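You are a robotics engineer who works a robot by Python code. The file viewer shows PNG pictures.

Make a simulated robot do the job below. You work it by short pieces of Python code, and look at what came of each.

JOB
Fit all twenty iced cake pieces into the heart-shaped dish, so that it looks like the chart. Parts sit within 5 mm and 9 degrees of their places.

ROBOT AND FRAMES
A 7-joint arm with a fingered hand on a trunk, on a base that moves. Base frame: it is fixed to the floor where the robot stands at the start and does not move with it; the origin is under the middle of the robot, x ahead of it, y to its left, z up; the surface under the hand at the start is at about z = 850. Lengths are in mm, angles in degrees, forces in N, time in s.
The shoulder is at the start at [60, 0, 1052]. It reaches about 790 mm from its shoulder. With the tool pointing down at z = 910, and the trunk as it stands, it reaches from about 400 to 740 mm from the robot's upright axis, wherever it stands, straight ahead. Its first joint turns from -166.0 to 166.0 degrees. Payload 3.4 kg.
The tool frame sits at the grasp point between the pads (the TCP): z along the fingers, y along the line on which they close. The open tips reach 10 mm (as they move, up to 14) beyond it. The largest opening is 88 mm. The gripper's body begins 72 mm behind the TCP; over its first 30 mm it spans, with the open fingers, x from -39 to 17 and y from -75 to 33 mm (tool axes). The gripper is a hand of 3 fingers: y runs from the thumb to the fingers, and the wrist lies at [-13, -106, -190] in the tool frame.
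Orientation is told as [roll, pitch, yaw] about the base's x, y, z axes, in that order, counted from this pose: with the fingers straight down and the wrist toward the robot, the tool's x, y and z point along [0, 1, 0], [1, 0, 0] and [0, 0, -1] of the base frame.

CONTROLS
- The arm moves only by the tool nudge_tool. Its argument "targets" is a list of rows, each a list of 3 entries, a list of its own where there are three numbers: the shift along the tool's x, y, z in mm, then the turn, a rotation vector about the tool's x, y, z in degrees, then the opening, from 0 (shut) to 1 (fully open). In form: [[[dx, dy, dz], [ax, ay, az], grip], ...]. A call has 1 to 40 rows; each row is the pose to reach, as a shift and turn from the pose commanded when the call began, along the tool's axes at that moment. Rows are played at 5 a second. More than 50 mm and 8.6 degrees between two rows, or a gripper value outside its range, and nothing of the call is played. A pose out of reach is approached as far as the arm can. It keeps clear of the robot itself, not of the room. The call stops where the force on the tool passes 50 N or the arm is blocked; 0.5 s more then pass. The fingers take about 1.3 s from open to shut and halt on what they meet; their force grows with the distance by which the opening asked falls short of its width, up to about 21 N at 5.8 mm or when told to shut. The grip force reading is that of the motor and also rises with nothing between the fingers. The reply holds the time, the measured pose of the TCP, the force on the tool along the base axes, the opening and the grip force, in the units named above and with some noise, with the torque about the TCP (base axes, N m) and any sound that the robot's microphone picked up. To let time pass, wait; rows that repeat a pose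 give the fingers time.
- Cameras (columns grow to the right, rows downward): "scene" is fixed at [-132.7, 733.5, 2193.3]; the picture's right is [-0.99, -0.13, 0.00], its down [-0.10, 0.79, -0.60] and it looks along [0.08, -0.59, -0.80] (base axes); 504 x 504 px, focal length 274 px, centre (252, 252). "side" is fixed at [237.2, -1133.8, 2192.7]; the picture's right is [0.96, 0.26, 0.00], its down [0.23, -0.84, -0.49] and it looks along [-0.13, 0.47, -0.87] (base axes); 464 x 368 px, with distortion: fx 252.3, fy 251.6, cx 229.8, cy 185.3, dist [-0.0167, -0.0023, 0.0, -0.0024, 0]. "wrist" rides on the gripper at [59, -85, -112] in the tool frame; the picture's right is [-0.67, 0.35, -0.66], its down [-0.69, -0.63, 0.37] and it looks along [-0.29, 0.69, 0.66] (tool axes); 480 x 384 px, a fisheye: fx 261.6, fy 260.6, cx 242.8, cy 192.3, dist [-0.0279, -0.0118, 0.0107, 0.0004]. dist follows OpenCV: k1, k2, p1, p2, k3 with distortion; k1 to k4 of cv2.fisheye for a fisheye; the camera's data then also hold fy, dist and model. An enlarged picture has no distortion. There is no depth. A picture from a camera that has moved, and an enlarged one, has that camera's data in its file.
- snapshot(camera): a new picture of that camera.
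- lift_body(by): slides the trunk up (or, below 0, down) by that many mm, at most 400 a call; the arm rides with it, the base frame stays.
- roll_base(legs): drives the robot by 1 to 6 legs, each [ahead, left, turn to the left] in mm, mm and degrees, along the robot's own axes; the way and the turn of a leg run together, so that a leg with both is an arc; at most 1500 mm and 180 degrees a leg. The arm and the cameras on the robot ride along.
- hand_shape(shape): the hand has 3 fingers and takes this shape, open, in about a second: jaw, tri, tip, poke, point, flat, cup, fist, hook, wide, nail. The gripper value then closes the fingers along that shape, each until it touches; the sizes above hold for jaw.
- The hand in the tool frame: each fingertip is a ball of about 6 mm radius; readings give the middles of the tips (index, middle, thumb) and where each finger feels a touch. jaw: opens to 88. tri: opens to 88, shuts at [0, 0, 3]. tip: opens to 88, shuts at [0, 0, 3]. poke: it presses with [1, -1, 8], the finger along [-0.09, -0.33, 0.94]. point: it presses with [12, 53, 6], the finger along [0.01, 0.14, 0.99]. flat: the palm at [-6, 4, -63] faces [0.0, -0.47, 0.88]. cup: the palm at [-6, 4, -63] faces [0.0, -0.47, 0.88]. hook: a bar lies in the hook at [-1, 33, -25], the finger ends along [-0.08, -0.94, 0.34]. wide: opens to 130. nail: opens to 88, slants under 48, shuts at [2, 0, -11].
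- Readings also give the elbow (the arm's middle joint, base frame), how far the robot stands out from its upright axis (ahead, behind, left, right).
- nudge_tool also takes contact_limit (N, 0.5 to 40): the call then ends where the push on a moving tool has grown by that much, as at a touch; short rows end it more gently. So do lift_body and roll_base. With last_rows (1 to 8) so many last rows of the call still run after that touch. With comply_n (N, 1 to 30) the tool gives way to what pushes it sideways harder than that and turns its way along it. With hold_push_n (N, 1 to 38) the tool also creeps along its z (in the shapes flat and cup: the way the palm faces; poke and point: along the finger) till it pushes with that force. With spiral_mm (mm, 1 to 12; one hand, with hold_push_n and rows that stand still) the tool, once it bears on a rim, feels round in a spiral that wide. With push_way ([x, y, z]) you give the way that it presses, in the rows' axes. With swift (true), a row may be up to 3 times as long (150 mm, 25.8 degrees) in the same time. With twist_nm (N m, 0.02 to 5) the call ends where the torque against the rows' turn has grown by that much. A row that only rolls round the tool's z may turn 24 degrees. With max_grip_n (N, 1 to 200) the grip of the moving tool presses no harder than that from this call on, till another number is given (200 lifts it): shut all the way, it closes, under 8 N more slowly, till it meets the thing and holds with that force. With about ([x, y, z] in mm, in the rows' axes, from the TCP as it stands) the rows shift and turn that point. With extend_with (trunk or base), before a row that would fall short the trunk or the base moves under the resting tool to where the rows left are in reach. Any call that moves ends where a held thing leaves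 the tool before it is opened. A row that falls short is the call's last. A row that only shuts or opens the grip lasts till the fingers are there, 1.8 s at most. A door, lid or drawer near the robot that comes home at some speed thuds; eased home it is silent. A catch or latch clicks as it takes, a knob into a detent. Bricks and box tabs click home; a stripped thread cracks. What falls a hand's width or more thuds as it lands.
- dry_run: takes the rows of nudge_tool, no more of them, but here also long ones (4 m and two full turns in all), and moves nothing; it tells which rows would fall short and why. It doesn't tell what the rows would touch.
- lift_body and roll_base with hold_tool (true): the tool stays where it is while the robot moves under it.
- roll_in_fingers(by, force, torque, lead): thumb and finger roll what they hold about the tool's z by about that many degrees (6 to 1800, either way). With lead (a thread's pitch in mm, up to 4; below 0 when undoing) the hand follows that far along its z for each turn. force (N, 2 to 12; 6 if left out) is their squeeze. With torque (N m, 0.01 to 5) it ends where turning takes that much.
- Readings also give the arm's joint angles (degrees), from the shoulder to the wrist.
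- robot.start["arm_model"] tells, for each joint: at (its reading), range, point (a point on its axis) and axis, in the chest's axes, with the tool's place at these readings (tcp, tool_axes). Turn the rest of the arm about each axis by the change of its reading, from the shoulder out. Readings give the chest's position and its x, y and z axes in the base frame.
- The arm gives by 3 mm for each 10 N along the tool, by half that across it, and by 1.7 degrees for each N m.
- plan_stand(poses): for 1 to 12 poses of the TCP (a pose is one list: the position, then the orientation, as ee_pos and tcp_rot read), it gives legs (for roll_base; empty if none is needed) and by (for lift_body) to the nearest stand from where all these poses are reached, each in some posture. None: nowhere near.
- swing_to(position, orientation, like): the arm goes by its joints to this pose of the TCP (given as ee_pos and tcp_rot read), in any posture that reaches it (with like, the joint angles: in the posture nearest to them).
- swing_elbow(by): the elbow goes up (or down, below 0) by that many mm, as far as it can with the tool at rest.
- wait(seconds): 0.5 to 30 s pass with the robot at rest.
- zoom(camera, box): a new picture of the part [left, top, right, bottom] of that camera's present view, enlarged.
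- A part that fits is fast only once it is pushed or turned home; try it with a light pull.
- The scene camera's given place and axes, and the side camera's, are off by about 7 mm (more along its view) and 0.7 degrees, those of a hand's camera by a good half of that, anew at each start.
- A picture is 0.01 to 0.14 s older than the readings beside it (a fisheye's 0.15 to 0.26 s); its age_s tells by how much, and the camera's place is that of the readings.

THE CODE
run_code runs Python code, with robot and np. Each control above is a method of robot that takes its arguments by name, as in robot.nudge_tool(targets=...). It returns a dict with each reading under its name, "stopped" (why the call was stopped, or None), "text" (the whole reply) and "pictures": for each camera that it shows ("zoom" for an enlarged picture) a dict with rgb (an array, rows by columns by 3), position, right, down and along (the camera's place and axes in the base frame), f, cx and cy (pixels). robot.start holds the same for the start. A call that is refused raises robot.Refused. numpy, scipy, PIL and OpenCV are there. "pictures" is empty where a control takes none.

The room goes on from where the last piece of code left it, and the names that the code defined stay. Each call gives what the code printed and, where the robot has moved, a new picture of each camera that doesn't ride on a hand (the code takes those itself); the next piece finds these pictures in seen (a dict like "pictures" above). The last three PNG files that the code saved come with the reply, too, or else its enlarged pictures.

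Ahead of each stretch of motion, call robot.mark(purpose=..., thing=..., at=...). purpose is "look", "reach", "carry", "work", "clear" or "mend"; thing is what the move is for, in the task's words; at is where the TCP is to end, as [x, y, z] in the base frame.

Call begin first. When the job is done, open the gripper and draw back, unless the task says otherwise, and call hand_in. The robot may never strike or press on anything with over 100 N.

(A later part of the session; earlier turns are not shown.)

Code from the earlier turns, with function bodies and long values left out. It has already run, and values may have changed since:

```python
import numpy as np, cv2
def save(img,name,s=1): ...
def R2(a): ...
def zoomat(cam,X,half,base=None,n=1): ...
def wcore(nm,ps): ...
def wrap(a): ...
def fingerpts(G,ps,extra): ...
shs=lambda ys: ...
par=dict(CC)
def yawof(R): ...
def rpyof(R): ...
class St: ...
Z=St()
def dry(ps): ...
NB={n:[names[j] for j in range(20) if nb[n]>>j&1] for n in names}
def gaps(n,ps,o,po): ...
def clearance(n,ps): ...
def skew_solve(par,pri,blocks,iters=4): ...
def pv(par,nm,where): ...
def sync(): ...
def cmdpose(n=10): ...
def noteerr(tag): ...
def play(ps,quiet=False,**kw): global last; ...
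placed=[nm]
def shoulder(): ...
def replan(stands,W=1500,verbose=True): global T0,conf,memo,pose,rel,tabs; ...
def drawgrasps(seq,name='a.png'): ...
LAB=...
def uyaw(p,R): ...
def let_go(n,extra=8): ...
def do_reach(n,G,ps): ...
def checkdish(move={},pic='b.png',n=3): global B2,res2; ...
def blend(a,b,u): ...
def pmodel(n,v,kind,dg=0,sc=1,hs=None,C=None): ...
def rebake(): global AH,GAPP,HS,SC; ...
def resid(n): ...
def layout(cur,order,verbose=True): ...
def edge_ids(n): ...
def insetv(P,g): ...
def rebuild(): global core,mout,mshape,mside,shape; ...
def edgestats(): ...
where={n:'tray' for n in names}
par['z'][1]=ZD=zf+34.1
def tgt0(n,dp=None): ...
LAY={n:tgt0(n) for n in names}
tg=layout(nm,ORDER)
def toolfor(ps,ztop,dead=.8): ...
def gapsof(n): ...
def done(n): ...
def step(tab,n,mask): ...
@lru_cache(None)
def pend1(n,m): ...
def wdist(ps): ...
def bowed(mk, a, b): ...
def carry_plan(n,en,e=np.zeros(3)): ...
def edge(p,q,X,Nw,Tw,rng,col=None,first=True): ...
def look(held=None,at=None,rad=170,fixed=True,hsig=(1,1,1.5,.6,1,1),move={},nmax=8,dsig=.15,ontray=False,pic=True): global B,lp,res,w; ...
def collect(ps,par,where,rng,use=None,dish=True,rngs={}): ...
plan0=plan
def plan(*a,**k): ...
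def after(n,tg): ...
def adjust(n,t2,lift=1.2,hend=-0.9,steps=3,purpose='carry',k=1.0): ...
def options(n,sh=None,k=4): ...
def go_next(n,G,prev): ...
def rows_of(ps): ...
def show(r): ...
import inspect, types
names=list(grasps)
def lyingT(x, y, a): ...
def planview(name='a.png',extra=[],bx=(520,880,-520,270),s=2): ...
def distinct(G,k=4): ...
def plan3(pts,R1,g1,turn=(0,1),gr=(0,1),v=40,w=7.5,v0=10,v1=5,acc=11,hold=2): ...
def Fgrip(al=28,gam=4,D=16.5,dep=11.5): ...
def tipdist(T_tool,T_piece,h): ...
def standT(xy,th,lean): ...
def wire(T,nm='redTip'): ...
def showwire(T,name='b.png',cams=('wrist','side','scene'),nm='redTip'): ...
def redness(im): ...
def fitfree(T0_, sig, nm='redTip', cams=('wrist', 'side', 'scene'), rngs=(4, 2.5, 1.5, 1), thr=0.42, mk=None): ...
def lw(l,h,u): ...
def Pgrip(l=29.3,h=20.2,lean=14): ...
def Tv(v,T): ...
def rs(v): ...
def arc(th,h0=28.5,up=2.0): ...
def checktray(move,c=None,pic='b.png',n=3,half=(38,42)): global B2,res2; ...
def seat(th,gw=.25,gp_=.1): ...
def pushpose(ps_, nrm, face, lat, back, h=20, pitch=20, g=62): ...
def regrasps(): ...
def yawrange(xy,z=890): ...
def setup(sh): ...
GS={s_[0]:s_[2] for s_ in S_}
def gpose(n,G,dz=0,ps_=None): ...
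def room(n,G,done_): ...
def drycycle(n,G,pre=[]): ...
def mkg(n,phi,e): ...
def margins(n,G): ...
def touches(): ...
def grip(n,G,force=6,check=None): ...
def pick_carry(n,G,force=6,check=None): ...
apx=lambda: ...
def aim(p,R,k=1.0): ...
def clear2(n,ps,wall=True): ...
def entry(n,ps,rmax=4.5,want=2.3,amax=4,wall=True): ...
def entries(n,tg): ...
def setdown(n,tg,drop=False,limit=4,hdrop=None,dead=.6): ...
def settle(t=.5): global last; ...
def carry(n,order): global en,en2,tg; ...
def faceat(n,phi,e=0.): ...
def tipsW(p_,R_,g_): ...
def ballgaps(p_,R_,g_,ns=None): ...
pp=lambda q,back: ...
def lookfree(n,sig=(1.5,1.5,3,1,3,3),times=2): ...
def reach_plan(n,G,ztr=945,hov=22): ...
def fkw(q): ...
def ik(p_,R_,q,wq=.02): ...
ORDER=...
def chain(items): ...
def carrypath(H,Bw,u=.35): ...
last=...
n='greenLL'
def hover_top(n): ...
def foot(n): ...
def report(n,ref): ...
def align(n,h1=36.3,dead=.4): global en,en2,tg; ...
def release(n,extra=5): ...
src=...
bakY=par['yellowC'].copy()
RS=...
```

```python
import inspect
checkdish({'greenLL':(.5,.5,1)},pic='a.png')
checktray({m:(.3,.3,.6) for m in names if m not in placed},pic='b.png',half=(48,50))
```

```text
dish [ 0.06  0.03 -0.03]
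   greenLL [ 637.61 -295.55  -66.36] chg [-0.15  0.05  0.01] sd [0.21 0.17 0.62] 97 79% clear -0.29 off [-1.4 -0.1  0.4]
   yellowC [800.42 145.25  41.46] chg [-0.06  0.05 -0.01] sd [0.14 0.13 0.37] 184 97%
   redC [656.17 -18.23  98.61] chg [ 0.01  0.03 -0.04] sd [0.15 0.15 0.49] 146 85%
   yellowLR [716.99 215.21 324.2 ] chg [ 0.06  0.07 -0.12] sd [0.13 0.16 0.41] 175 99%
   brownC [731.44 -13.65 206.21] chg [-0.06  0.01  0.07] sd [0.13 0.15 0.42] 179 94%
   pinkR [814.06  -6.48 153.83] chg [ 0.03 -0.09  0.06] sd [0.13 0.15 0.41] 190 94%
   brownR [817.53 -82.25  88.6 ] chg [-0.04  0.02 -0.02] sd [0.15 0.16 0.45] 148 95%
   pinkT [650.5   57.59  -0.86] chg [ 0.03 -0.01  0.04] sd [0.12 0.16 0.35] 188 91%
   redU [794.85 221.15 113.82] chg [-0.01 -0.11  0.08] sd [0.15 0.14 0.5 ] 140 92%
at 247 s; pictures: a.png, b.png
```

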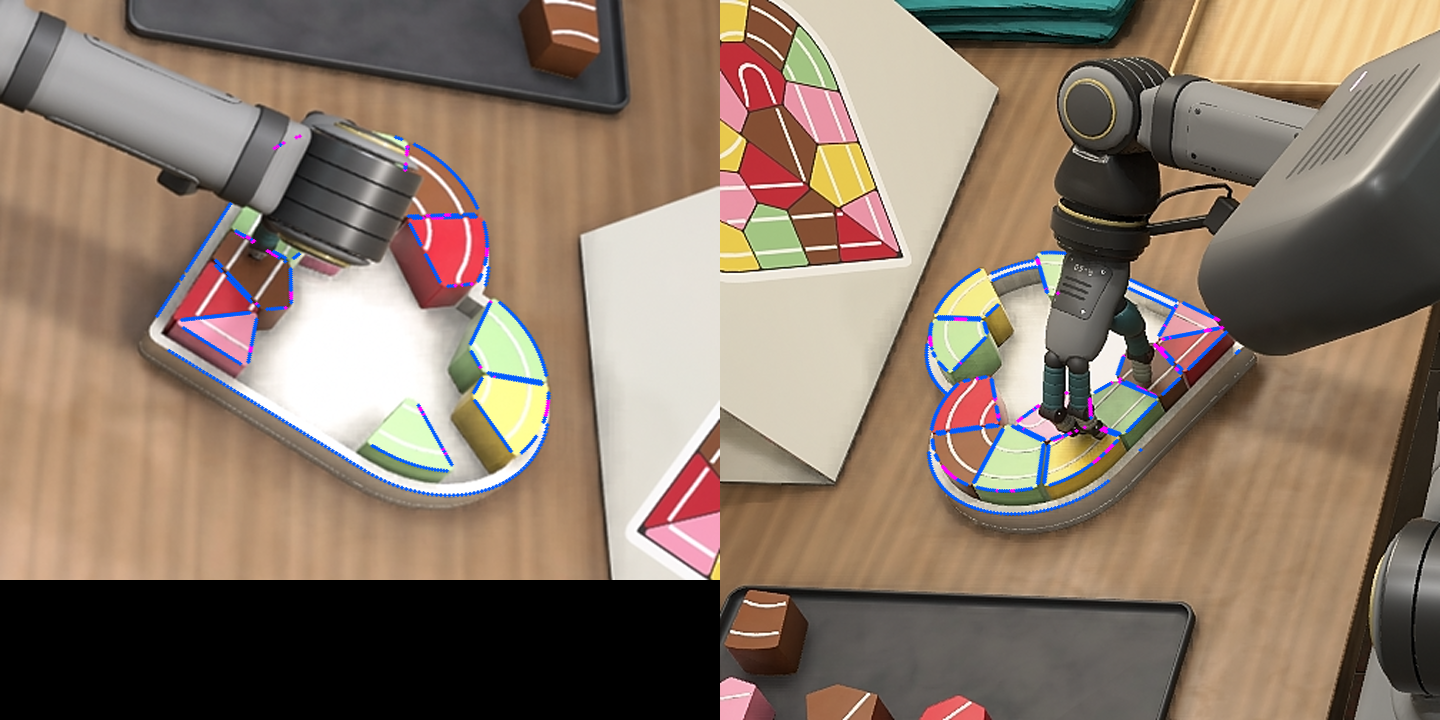

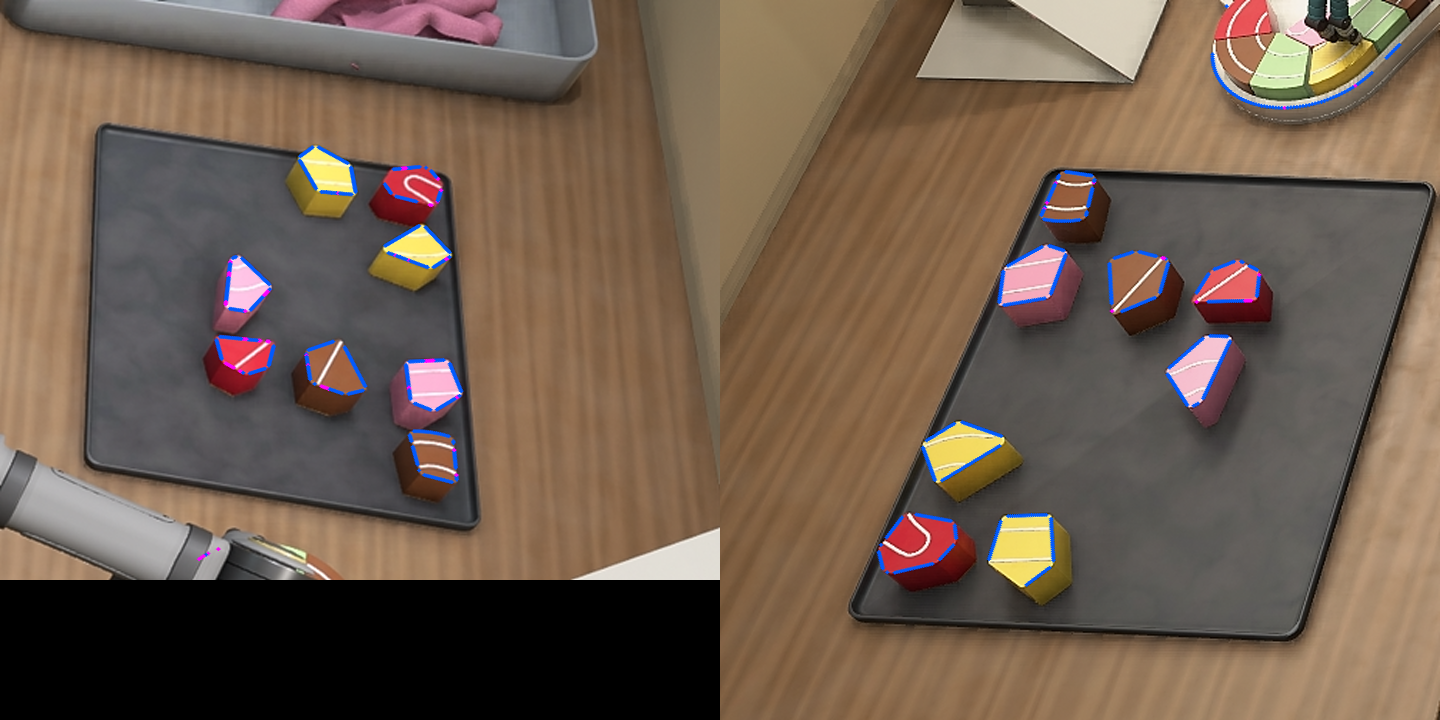

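```python
ORDER=[m for m in ORDER if m in placed]+['yellowC','pinkR','redC','brownC','brownR','yellowLR','pinkT','redU']
GS['yellowC']=mkg('yellowC',280,2.5);GS['pinkR']=mkg('pinkR',134,-4.9);GS['pinkT']=mkg('pinkT',8,4.1)
layout('yellowC',ORDER)
dn=list(placed)
for m in ORDER:
    if m in placed: continue
    print(m,GS[m].round(1),'margins',margins(m,GS[m]),'room',room(m,GS[m],dn),'yaw pick %.0f place %.0f'%(yawof(gpose(m,GS[m])[1]),yawof(gpose(m,GS[m],0,LAY[m])[1])),gpose(m,GS[m],0,LAY[m])[0].round());dn.append(m)
def drawplan(name='c.png',sc=5):
    c=np.r_[R2(par['dish'][2])@[0,110]+par['dish'][:2]];im=np.full((1300,1300,3),255,np.uint8)
    f=lambda P:np.int32(np.c_[650-(P[:,1]-c[1])*sc,650-(P[:,0]-c[0])*sc]*16)
    for m in names:
        p=par[m][:3] if m in placed else LAY[m];P=wcore(m,p);col={'y':(230,200,60),'g':(130,200,110),'p':(240,150,180),'r':(210,40,50),'b':(140,80,40)}[m[0]]
        if m in placed: cv2.fillPoly(im,[f(P)],col,cv2.LINE_AA,4)
        cv2.polylines(im,[f(P)],True,col,int(4*sc) if m in placed else 3,cv2.LINE_AA,4)
        q=f(p[None,:2])[0]//16;cv2.putText(im,m,(q[0]-40,q[1]),0,.7,(0,0,0),2)
    for m in names:
        if m in placed: continue
        F=fingerpts(GS[m][None],LAY[m],(0,))[0].reshape(-1,2);col={'y':(200,170,0),'g':(130,200,110),'p':(240,100,180),'r':(210,40,50),'b':(140,80,40)}[m[0]]
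        for q in f(F): cv2.circle(im,tuple(q),int(6*sc*16),col,2,cv2.LINE_AA,4)
    save(im,name)
drawplan()
```

```text
target yellowC [ 713.79 -301.8   -68.57] off nominal [ 0.27  0.71 -1.79] {'brownTL': 0.7, 'redT': 0.86, 'greenL': 0.3, 'pinkCL': 1.56} max off 1.2
  least gap at insertion: {'yellowC': 0.3, 'pinkR': -0.0, 'redC': 1.0, 'brownC': 0.7, 'brownR': 0.5, 'yellowLR': 0.6, 'pinkT': 0.8, 'redU': 1.0}
yellowC [  0.  280.    2.5   2.3  40.9   0.5  -2.1  -2.1   3.5] margins [[-12.0, 8.0], [-3.0, 12.0], [-12.0, 12.0]] room ({}, {'redT': -18.9, 'pinkCL': 0.6}) yaw pick -39 place -149 [ 712. -306.  886.]
pinkR [  0.  134.   -4.9   1.2  50.1  -0.   29.4 -30.1  -1. ] margins [[-3.0, 12.0], [-12.0, 3.0], [-10.0, 12.0]] room ({'brownR': 3.3}, {}) yaw pick -72 place 68 [ 700. -403.  885.]
redC [20.   0.   1.  -3.2 38.5  0.  -0.  -0.   0.5] margins [[-12.0, 12.0], [-12.0, 12.0], [0.0, 0.0]] room ({}, {'pinkCL': -5.8, 'greenLL': -4.1}) yaw pick 99 place -68 [ 673. -322.  886.]
brownC [  7.9 278.    1.   -1.3  52.9  -0.6   2.5   2.5   3.2] margins [[-12.0, 6.0], [-12.0, 12.0], [-12.0, 4.0]] room ({}, {'pinkR': 6.0}) yaw pick 124 place -149 [ 692. -357.  885.]
brownR [ 8.7  2.   0.  -0.5 47.2 -0.2  6.  -3.6  3.2] margins [[-12.0, 12.0], [-5.5, 12.0], [-12.0, 11.0]] room ({}, {'greenR': 5.9}) yaw pick 91 place -64 [ 760. -412.  885.]
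yellowLR [ 19.6  56.    0.    1.   42.6   2.5  -6.7 -10.3  -7.3] margins [[0.0, 0.0], [-12.0, 12.0], [-12.0, 12.0]] room ({'redU': 5.8}, {'pinkTip': -16.2, 'redTip': 3.9, 'pinkR': -20.0, 'brownC': -0.5}) yaw pick 20 place -11 [ 654. -385.  886.]
pinkT [  0.    8.    4.1   3.3  35.   -0.   39.9 -35.4   8. ] margins [[-1.5, 12.0], [-12.0, 2.5], [-12.0, 12.0]] room ({}, {'yellowTR': 5.9, 'redT': -2.5, 'greenT': -12.3, 'yellowC': -8.6}) yaw pick 7 place -59 [ 749. -332.  886.]
redU [ 11.4 284.    2.   -0.8  51.4   0.   -0.1  -0.1   6.6] margins [[-12.0, 3.0], [-1.5, 12.0], [-3.5, 11.5]] room ({}, {'greenR': -0.3, 'greenT': -16.5, 'pinkR': -14.2, 'brownC': 0.6, 'pinkT': 1.6}) yaw pick 38 place -142 [ 739. -372.  886.]
at 247 s; pictures: c.png
```

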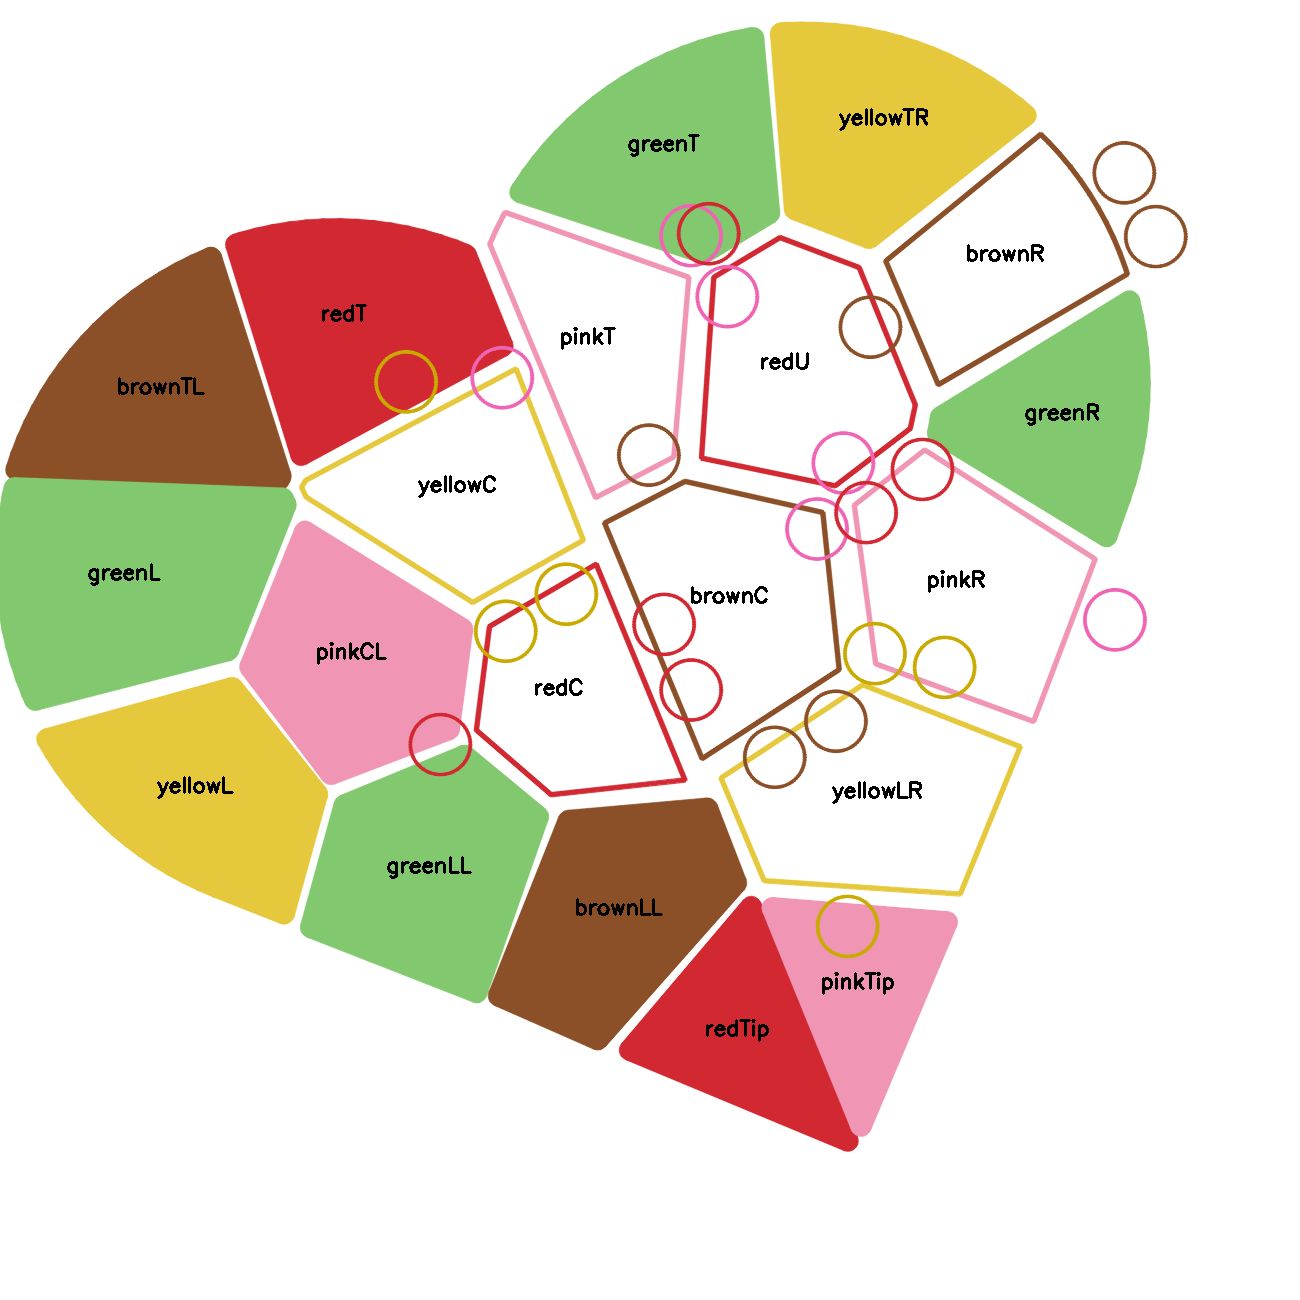

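```python
n='yellowC';G=GS[n];prev=None
ps=reach_plan(n,G);print(len(ps),wdist(ps).round(),dry(ps[:-2]+[gpose(n,G)+(.5,)]))
ok=go_next(n,G,None);print(ok,np.round(last['joint angles']))
checkdish({'greenLL':(.6,.6,1.2),'brownLL':(.4,.4,1),'pinkCL':(.4,.4,1),'greenL':(.4,.4,1),'brownTL':(.4,.4,1),'redT':(.4,.4,1),'yellowL':(.4,.4,1)})
```

```text
21 [492. 488. 470. 444. 420. 399. 383. 370. 363. 362. 367. 379. 399. 426. 460. 492. 503. 502. 501. 501. 501.] every row is in reach
{'time': 251.5, 'ee_pos': [803.7, 147.2, 907.5], 'wrist_force': [0.6, 0.4, -1.0], 'opening': 50.7, 'finger_force': 0.0, 'fingertips': [[5.1, 30.8, 2.8], [-9.1, 30.7, 4.1], [-0.8, -32.4, 3.4]], 'joint angles': [-1.1, 50.7, 37.6, 72.8, -71.2, 67.7, 99.9], 'elbow': [488.9, 4.5, 1192.8]} ['mean force: [0.01, -0.05, -0.08]', 'trunk travel left (down, up): [-524.0, 66.0]']
tool [804.78 147.55 907.96] [  0.06  -0.11 -38.42] -cmd [2.1  2.34 0.  ] [ 0.06 -0.11  0.13] -ee [1.1 0.3 0.5] -cam [-0.8  1.5  0.7] sd [0.24 0.25 0.2 ] dish [0. 0. 0.] 0/0 0/0 0/0
   yellowC [800.52 145.03  41.45] chg [ 0.1  -0.21 -0.  ] sd [0.13 0.13 0.3 ] 88/90 77/92 62/69
True [ -1.  51.  38.  73. -71.  68. 100.]
dish [ 0.02 -0.01  0.  ]
   yellowL [ 653.47 -249.5   -66.42] chg [0.04 0.26 0.1 ] sd [0.18 0.19 0.59] 84 69% clear -0.36 off [-0.8  0.7  0.4]
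   redT [ 747.84 -282.39  -67.94] chg [ 0.01 -0.05  0.14] sd [0.13 0.17 0.45] 124 87% clear -0.17 off [ 0.5  0.4 -1.2]
   brownTL [ 733.27 -241.3   -67.48] chg [-0.04  0.19  0.12] sd [0.17 0.18 0.46] 84 95% clear -0.60 off [ 0.3  0.9 -0.7]
   greenL [ 696.11 -235.67  -67.66] chg [-0.08 -0.06 -0.1 ] sd [0.14 0.18 0.44] 102 96% clear -0.48 off [ 1.9  0.2 -0.9]
   pinkCL [ 680.43 -281.33  -68.08] chg [ 0.12 -0.09 -0.09] sd [0.2  0.17 0.76] 72 80% clear 0.85 off [-0.3  0.8 -1.3]
   brownLL [ 629.08 -333.1   -68.94] chg [-0.08  0.02 -0.13] sd [0.15 0.17 0.53] 138 77% clear 0.07 off [-1.  -0.5 -2.2]
   greenLL [ 637.62 -295.62  -66.33] chg [ 0.02 -0.07  0.03] sd [0.16 0.14 0.56] 149 94% clear -0.28 off [-1.4 -0.2  0.4]
at 252 s; pictures: scene, side, a.png, b.png
```

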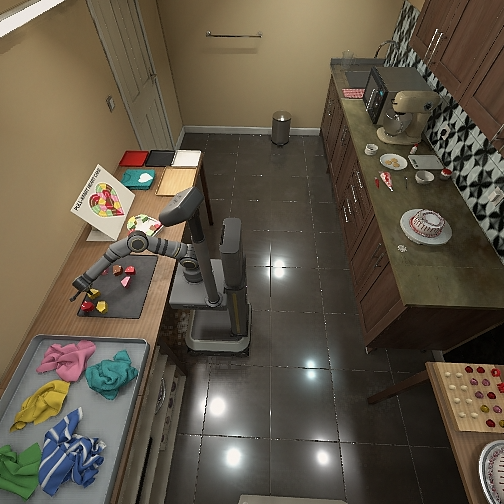

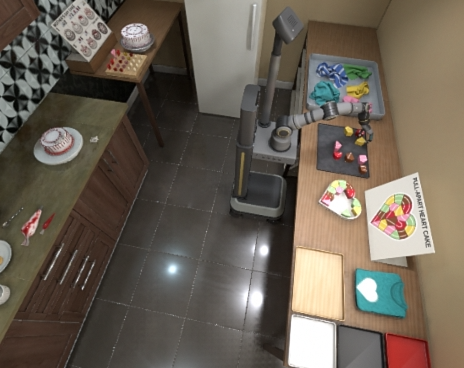

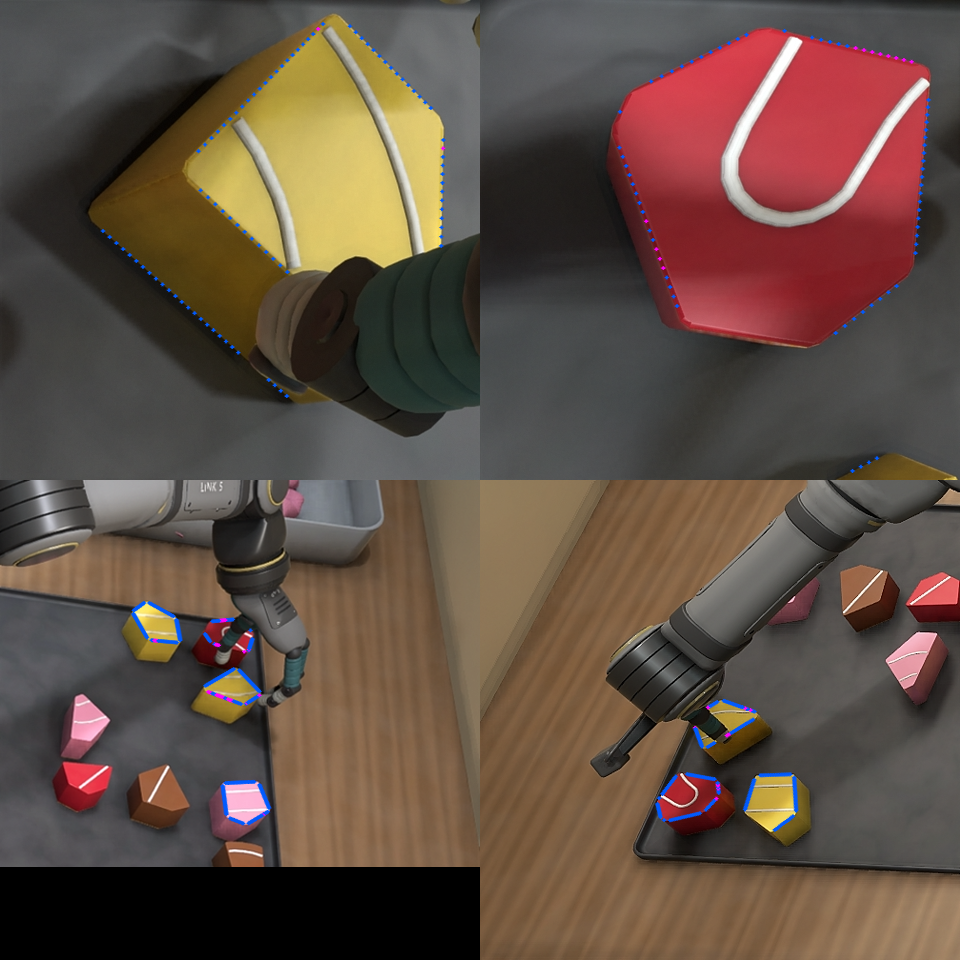

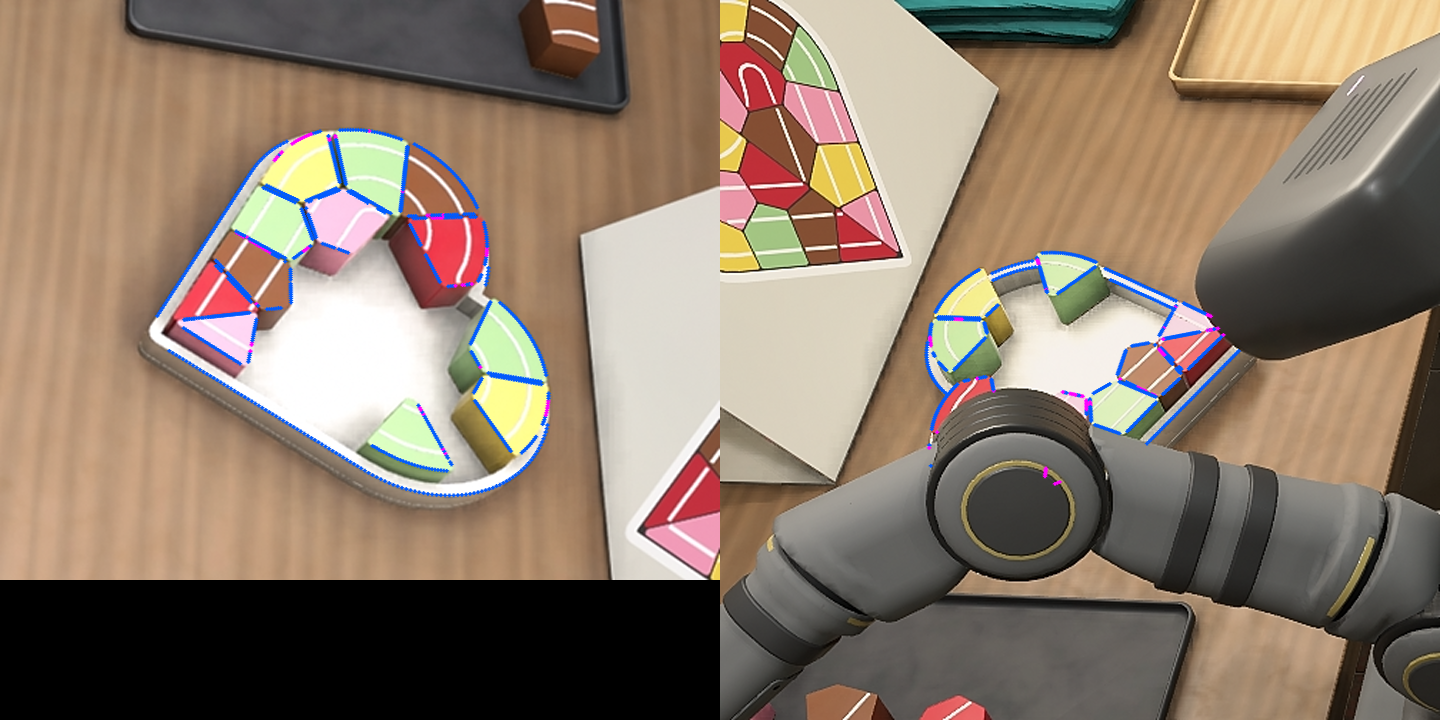

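```python
zc=last['chest position'][2]
for ys in (-155,-165,-175,-185):
    S3=np.r_[shs(ys),zc];o=[]
    for m in ORDER[-8:]:
        a=gpose(m,GS[m]);b=gpose(m,GS[m],40,LAY[m])
        o.append('%s %d/%d'%(m,*[np.linalg.norm(p+R@[-13,-106,-190]-S3) for p,R in (a,b)]))
    print(ys,o)
print(shoulder(),zc)
ok=grip(n,G);print(ok,touches(),last['opening']+4.2,G[4])
```

```text
-155 ['yellowC 555/519', 'pinkR 535/525', 'redC 398/347', 'brownC 517/512', 'brownR 545/450', 'yellowLR 466/348', 'pinkT 326/411', 'redU 526/550']
-165 ['yellowC 561/517', 'pinkR 539/518', 'redC 398/344', 'brownC 518/508', 'brownR 544/446', 'yellowLR 472/341', 'pinkT 331/408', 'redU 531/547']
-175 ['yellowC 567/514', 'pinkR 543/511', 'redC 399/342', 'brownC 518/505', 'brownR 543/442', 'yellowLR 479/334', 'pinkT 336/406', 'redU 537/544']
-185 ['yellowC 573/513', 'pinkR 548/503', 'redC 399/339', 'brownC 519/502', 'brownR 542/438', 'yellowLR 485/328', 'pinkT 342/403', 'redU 542/541']
[275.64874 -37.97706] 1051.3
{'time': 254.5, 'ee_pos': [803.0, 144.7, 887.2], 'wrist_force': [0.8, -0.2, -0.5], 'opening': 35.1, 'finger_force': 5.8, 'fingertips': [[4.7, 22.5, 2.8], [-9.2, 23.2, 3.8], [-0.5, -26.2, 3.2]], 'joint angles': [-0.3, 52.9, 38.1, 74.1, -74.0, 66.5, 102.6], 'elbow': [496.6, 3.0, 1187.7]} ['mean force: [0.05, 0.17, 0.08]', 'touch: [[5.3, 18.7, 2.8], [-8.5, 18.3, 3.4], [0.3, -21.6, 3.3]]', 'trunk travel left (down, up): [-524.0, 66.0]']
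tool [803.99 144.73 886.47] [  0.11  -0.15 -38.45] -cmd [1.52 1.25 0.15] [ 0.14 -0.21  0.18] -ee [ 1.   0.  -0.7] -cam [-0.1  0.7 -0. ] sd [0.22 0.23 0.2 ] dish [0. 0. 0.] 0/0 0/0 0/0
   yellowC [800.13 145.2   40.94 889.05   0.51  -0.17] chg [-0.39  0.17 -0.52  0.19  0.51 -0.17] sd [0.15 0.14 0.31 0.14 0.31 0.3 ] 117/135 68/92 38/65
  err [1.52 1.25 0.15] in hand [-2.  -3.3 -2.6] planned [-2.5 -2.3 -2.9] turn 0.6
True 3 39.300000000000004 40.94679349067973
at 255 s; pictures: scene, side, a.png
```

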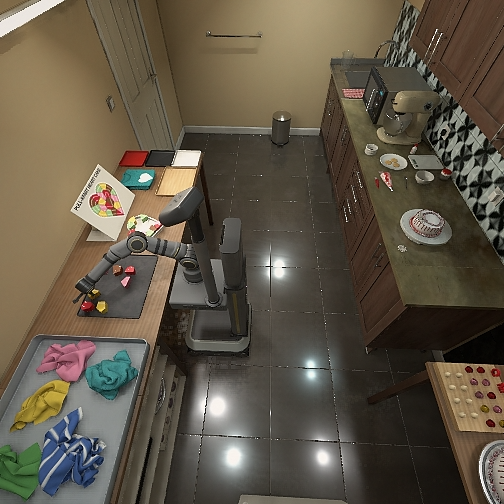

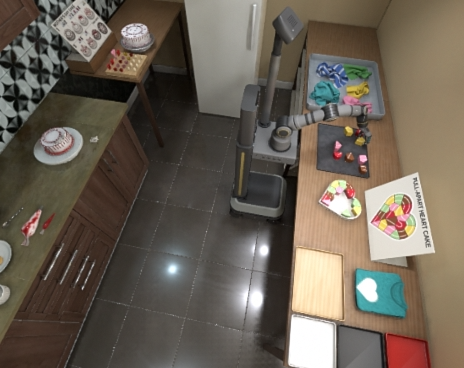

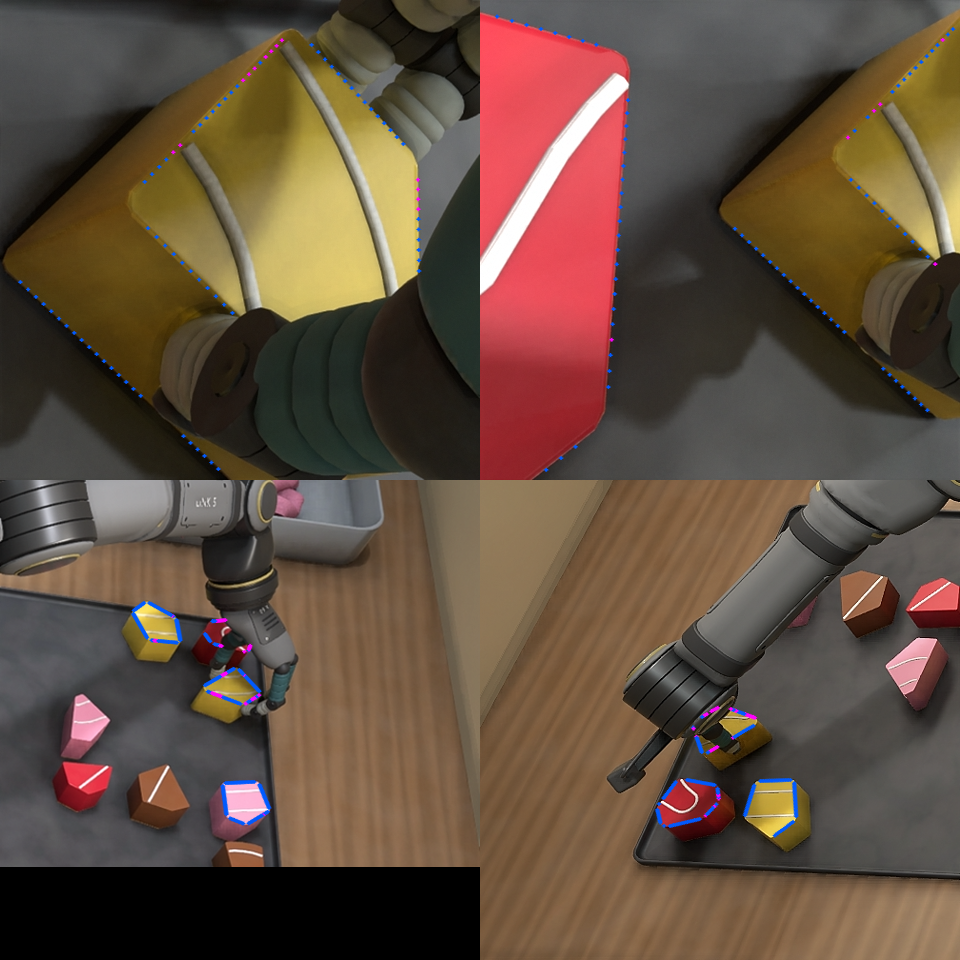

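```python
print(last['text'])
tg=layout(n,ORDER);en,en2=entries(n,tg);low=toolfor(tg,ZD+12)
robot.mark(purpose='carry',thing=LAB[n],at=low[0].round().tolist())
ps=plan0([Z.p+[0,0,45],Z.p+[-6,-14,64]],Z.R,0.0,v0=8,v1=8,acc=10);print(len(ps),dry(ps))
r=play(ps)
if not r['stopped'] and touches()==3:
    r=robot.roll_base(legs=[[0,-130,0]]);last=r;print(r['text']);Z.p,Z.R=cmdpose();print(Z.p,rpyof(Z.R),shoulder())
```

```text
time: 254.5
ee_pos: [803.0, 144.7, 887.2]
tcp_rot: [0.0, 0.0, -38.5]
wrist_force: [0.8, -0.2, -0.5]
mean force: [0.05, 0.17, 0.08]
torque: [-0.03, 0.0, -0.04]
opening: 35.1
finger_force: 5.8
shape: jaw
fingertips: [[4.7, 22.5, 2.8], [-9.2, 23.2, 3.8], [-0.5, -26.2, 3.2]]
touch: [[5.3, 18.7, 2.8], [-8.5, 18.3, 3.4], [0.3, -21.6, 3.3]]
joint angles: [-0.3, 52.9, 38.1, 74.1, -74.0, 66.5, 102.6]
elbow: [496.6, 3.0, 1187.7]
joints allow a turn about the tool's z of: [40.0, -140.0]
trunk travel left (down, up): [-524.0, 66.0]
robot x, y, heading: [214.0, -46.3, 4.8]
stands out: [641.0, 279.0, 272.0, 268.0]
chest position: [215.2, -42.2, 1051.2]
chest axes: [[0.9967, 0.0812, -0.0001], [-0.0812, 0.9967, -0.0008], [0.0, 0.0008, 1.0]]
target yellowC [ 713.86 -301.78  -68.59] off nominal [ 0.31  0.74 -1.82] {'brownTL': 0.79, 'redT': 0.71, 'greenL': 0.28, 'pinkCL': 1.46} max off 1.2
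  least gap at insertion: {'yellowC': 0.3, 'pinkR': -0.0, 'redC': 1.0, 'brownC': 0.7, 'brownR': 0.5, 'yellowLR': 0.6, 'pinkT': 0.7, 'redU': 1.0}
  entry [-0.5  -2.46 -0.  ] clear 2.31 then [-0.5  -2.46 -0.  ] clear 2.31
4 every row is in reach
{'time': 256.2, 'ee_pos': [796.5, 128.5, 951.5], 'wrist_force': [0.3, -0.1, -0.9], 'opening': 18.4, 'finger_force': 0.2, 'fingertips': [[5.2, 15.2, 2.3], [-9.1, 14.4, 3.1], [0.2, -16.7, 1.9]], 'joint angles': [3.1, 44.4, 40.5, 75.8, -68.5, 69.5, 96.3], 'elbow': [475.9, -12.6, 1217.8]} ['trunk travel left (down, up): [-524.0, 66.0]', 'stopped in row 4: the held thing left the tool; the commanded pose is now the measured one']
at 257 s; pictures: scene, side
```

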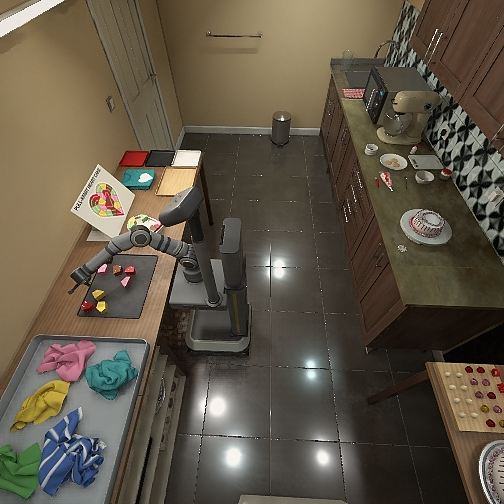

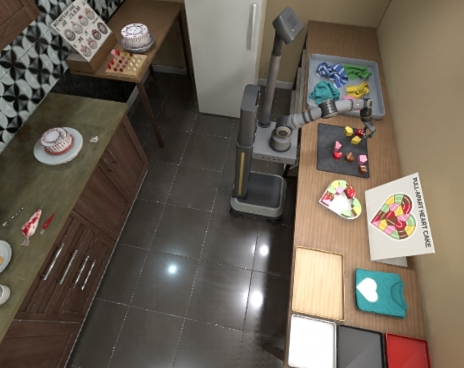

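```python
c=np.r_[780,150,880]
a=zoomat('side',c,22,n=3);b=zoomat('scene',c,26,n=3);w=robot.snapshot(camera='wrist')['pictures']['wrist']
f=lambda im:cv2.resize(im,(760,int(760*im.shape[0]/im.shape[1])),interpolation=cv2.INTER_CUBIC)
save(np.hstack([np.pad(f(a['rgb']),((0,760-f(a['rgb']).shape[0]),(0,0),(0,0))),f(b['rgb'])]),'a.png')
save(cv2.resize(w['rgb'],None,fx=2.4,fy=2.4,interpolation=cv2.INTER_CUBIC),'b.png')
print(last['text'])
```

```text
time: 256.2
ee_pos: [796.5, 128.5, 951.5]
tcp_rot: [0.0, 0.0, -38.5]
wrist_force: [0.3, -0.1, -0.9]
torque: [0.01, 0.0, -0.01]
opening: 18.4
finger_force: 0.2
shape: jaw
fingertips: [[5.2, 15.2, 2.3], [-9.1, 14.4, 3.1], [0.2, -16.7, 1.9]]
joint angles: [3.1, 44.4, 40.5, 75.8, -68.5, 69.5, 96.3]
elbow: [475.9, -12.6, 1217.8]
joints allow a turn about the tool's z of: [40.0, -140.0]
trunk travel left (down, up): [-524.0, 66.0]
robot x, y, heading: [214.0, -46.3, 4.8]
stands out: [630.0, 279.0, 264.0, 268.0]
chest position: [215.2, -42.3, 1051.2]
chest axes: [[0.9967, 0.0812, 0.0], [-0.0812, 0.9967, -0.0008], [0.0, 0.0008, 1.0]]
stopped in row 4: the held thing left the tool; the commanded pose is now the measured one
at 257 s; pictures: a.png, b.png
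```

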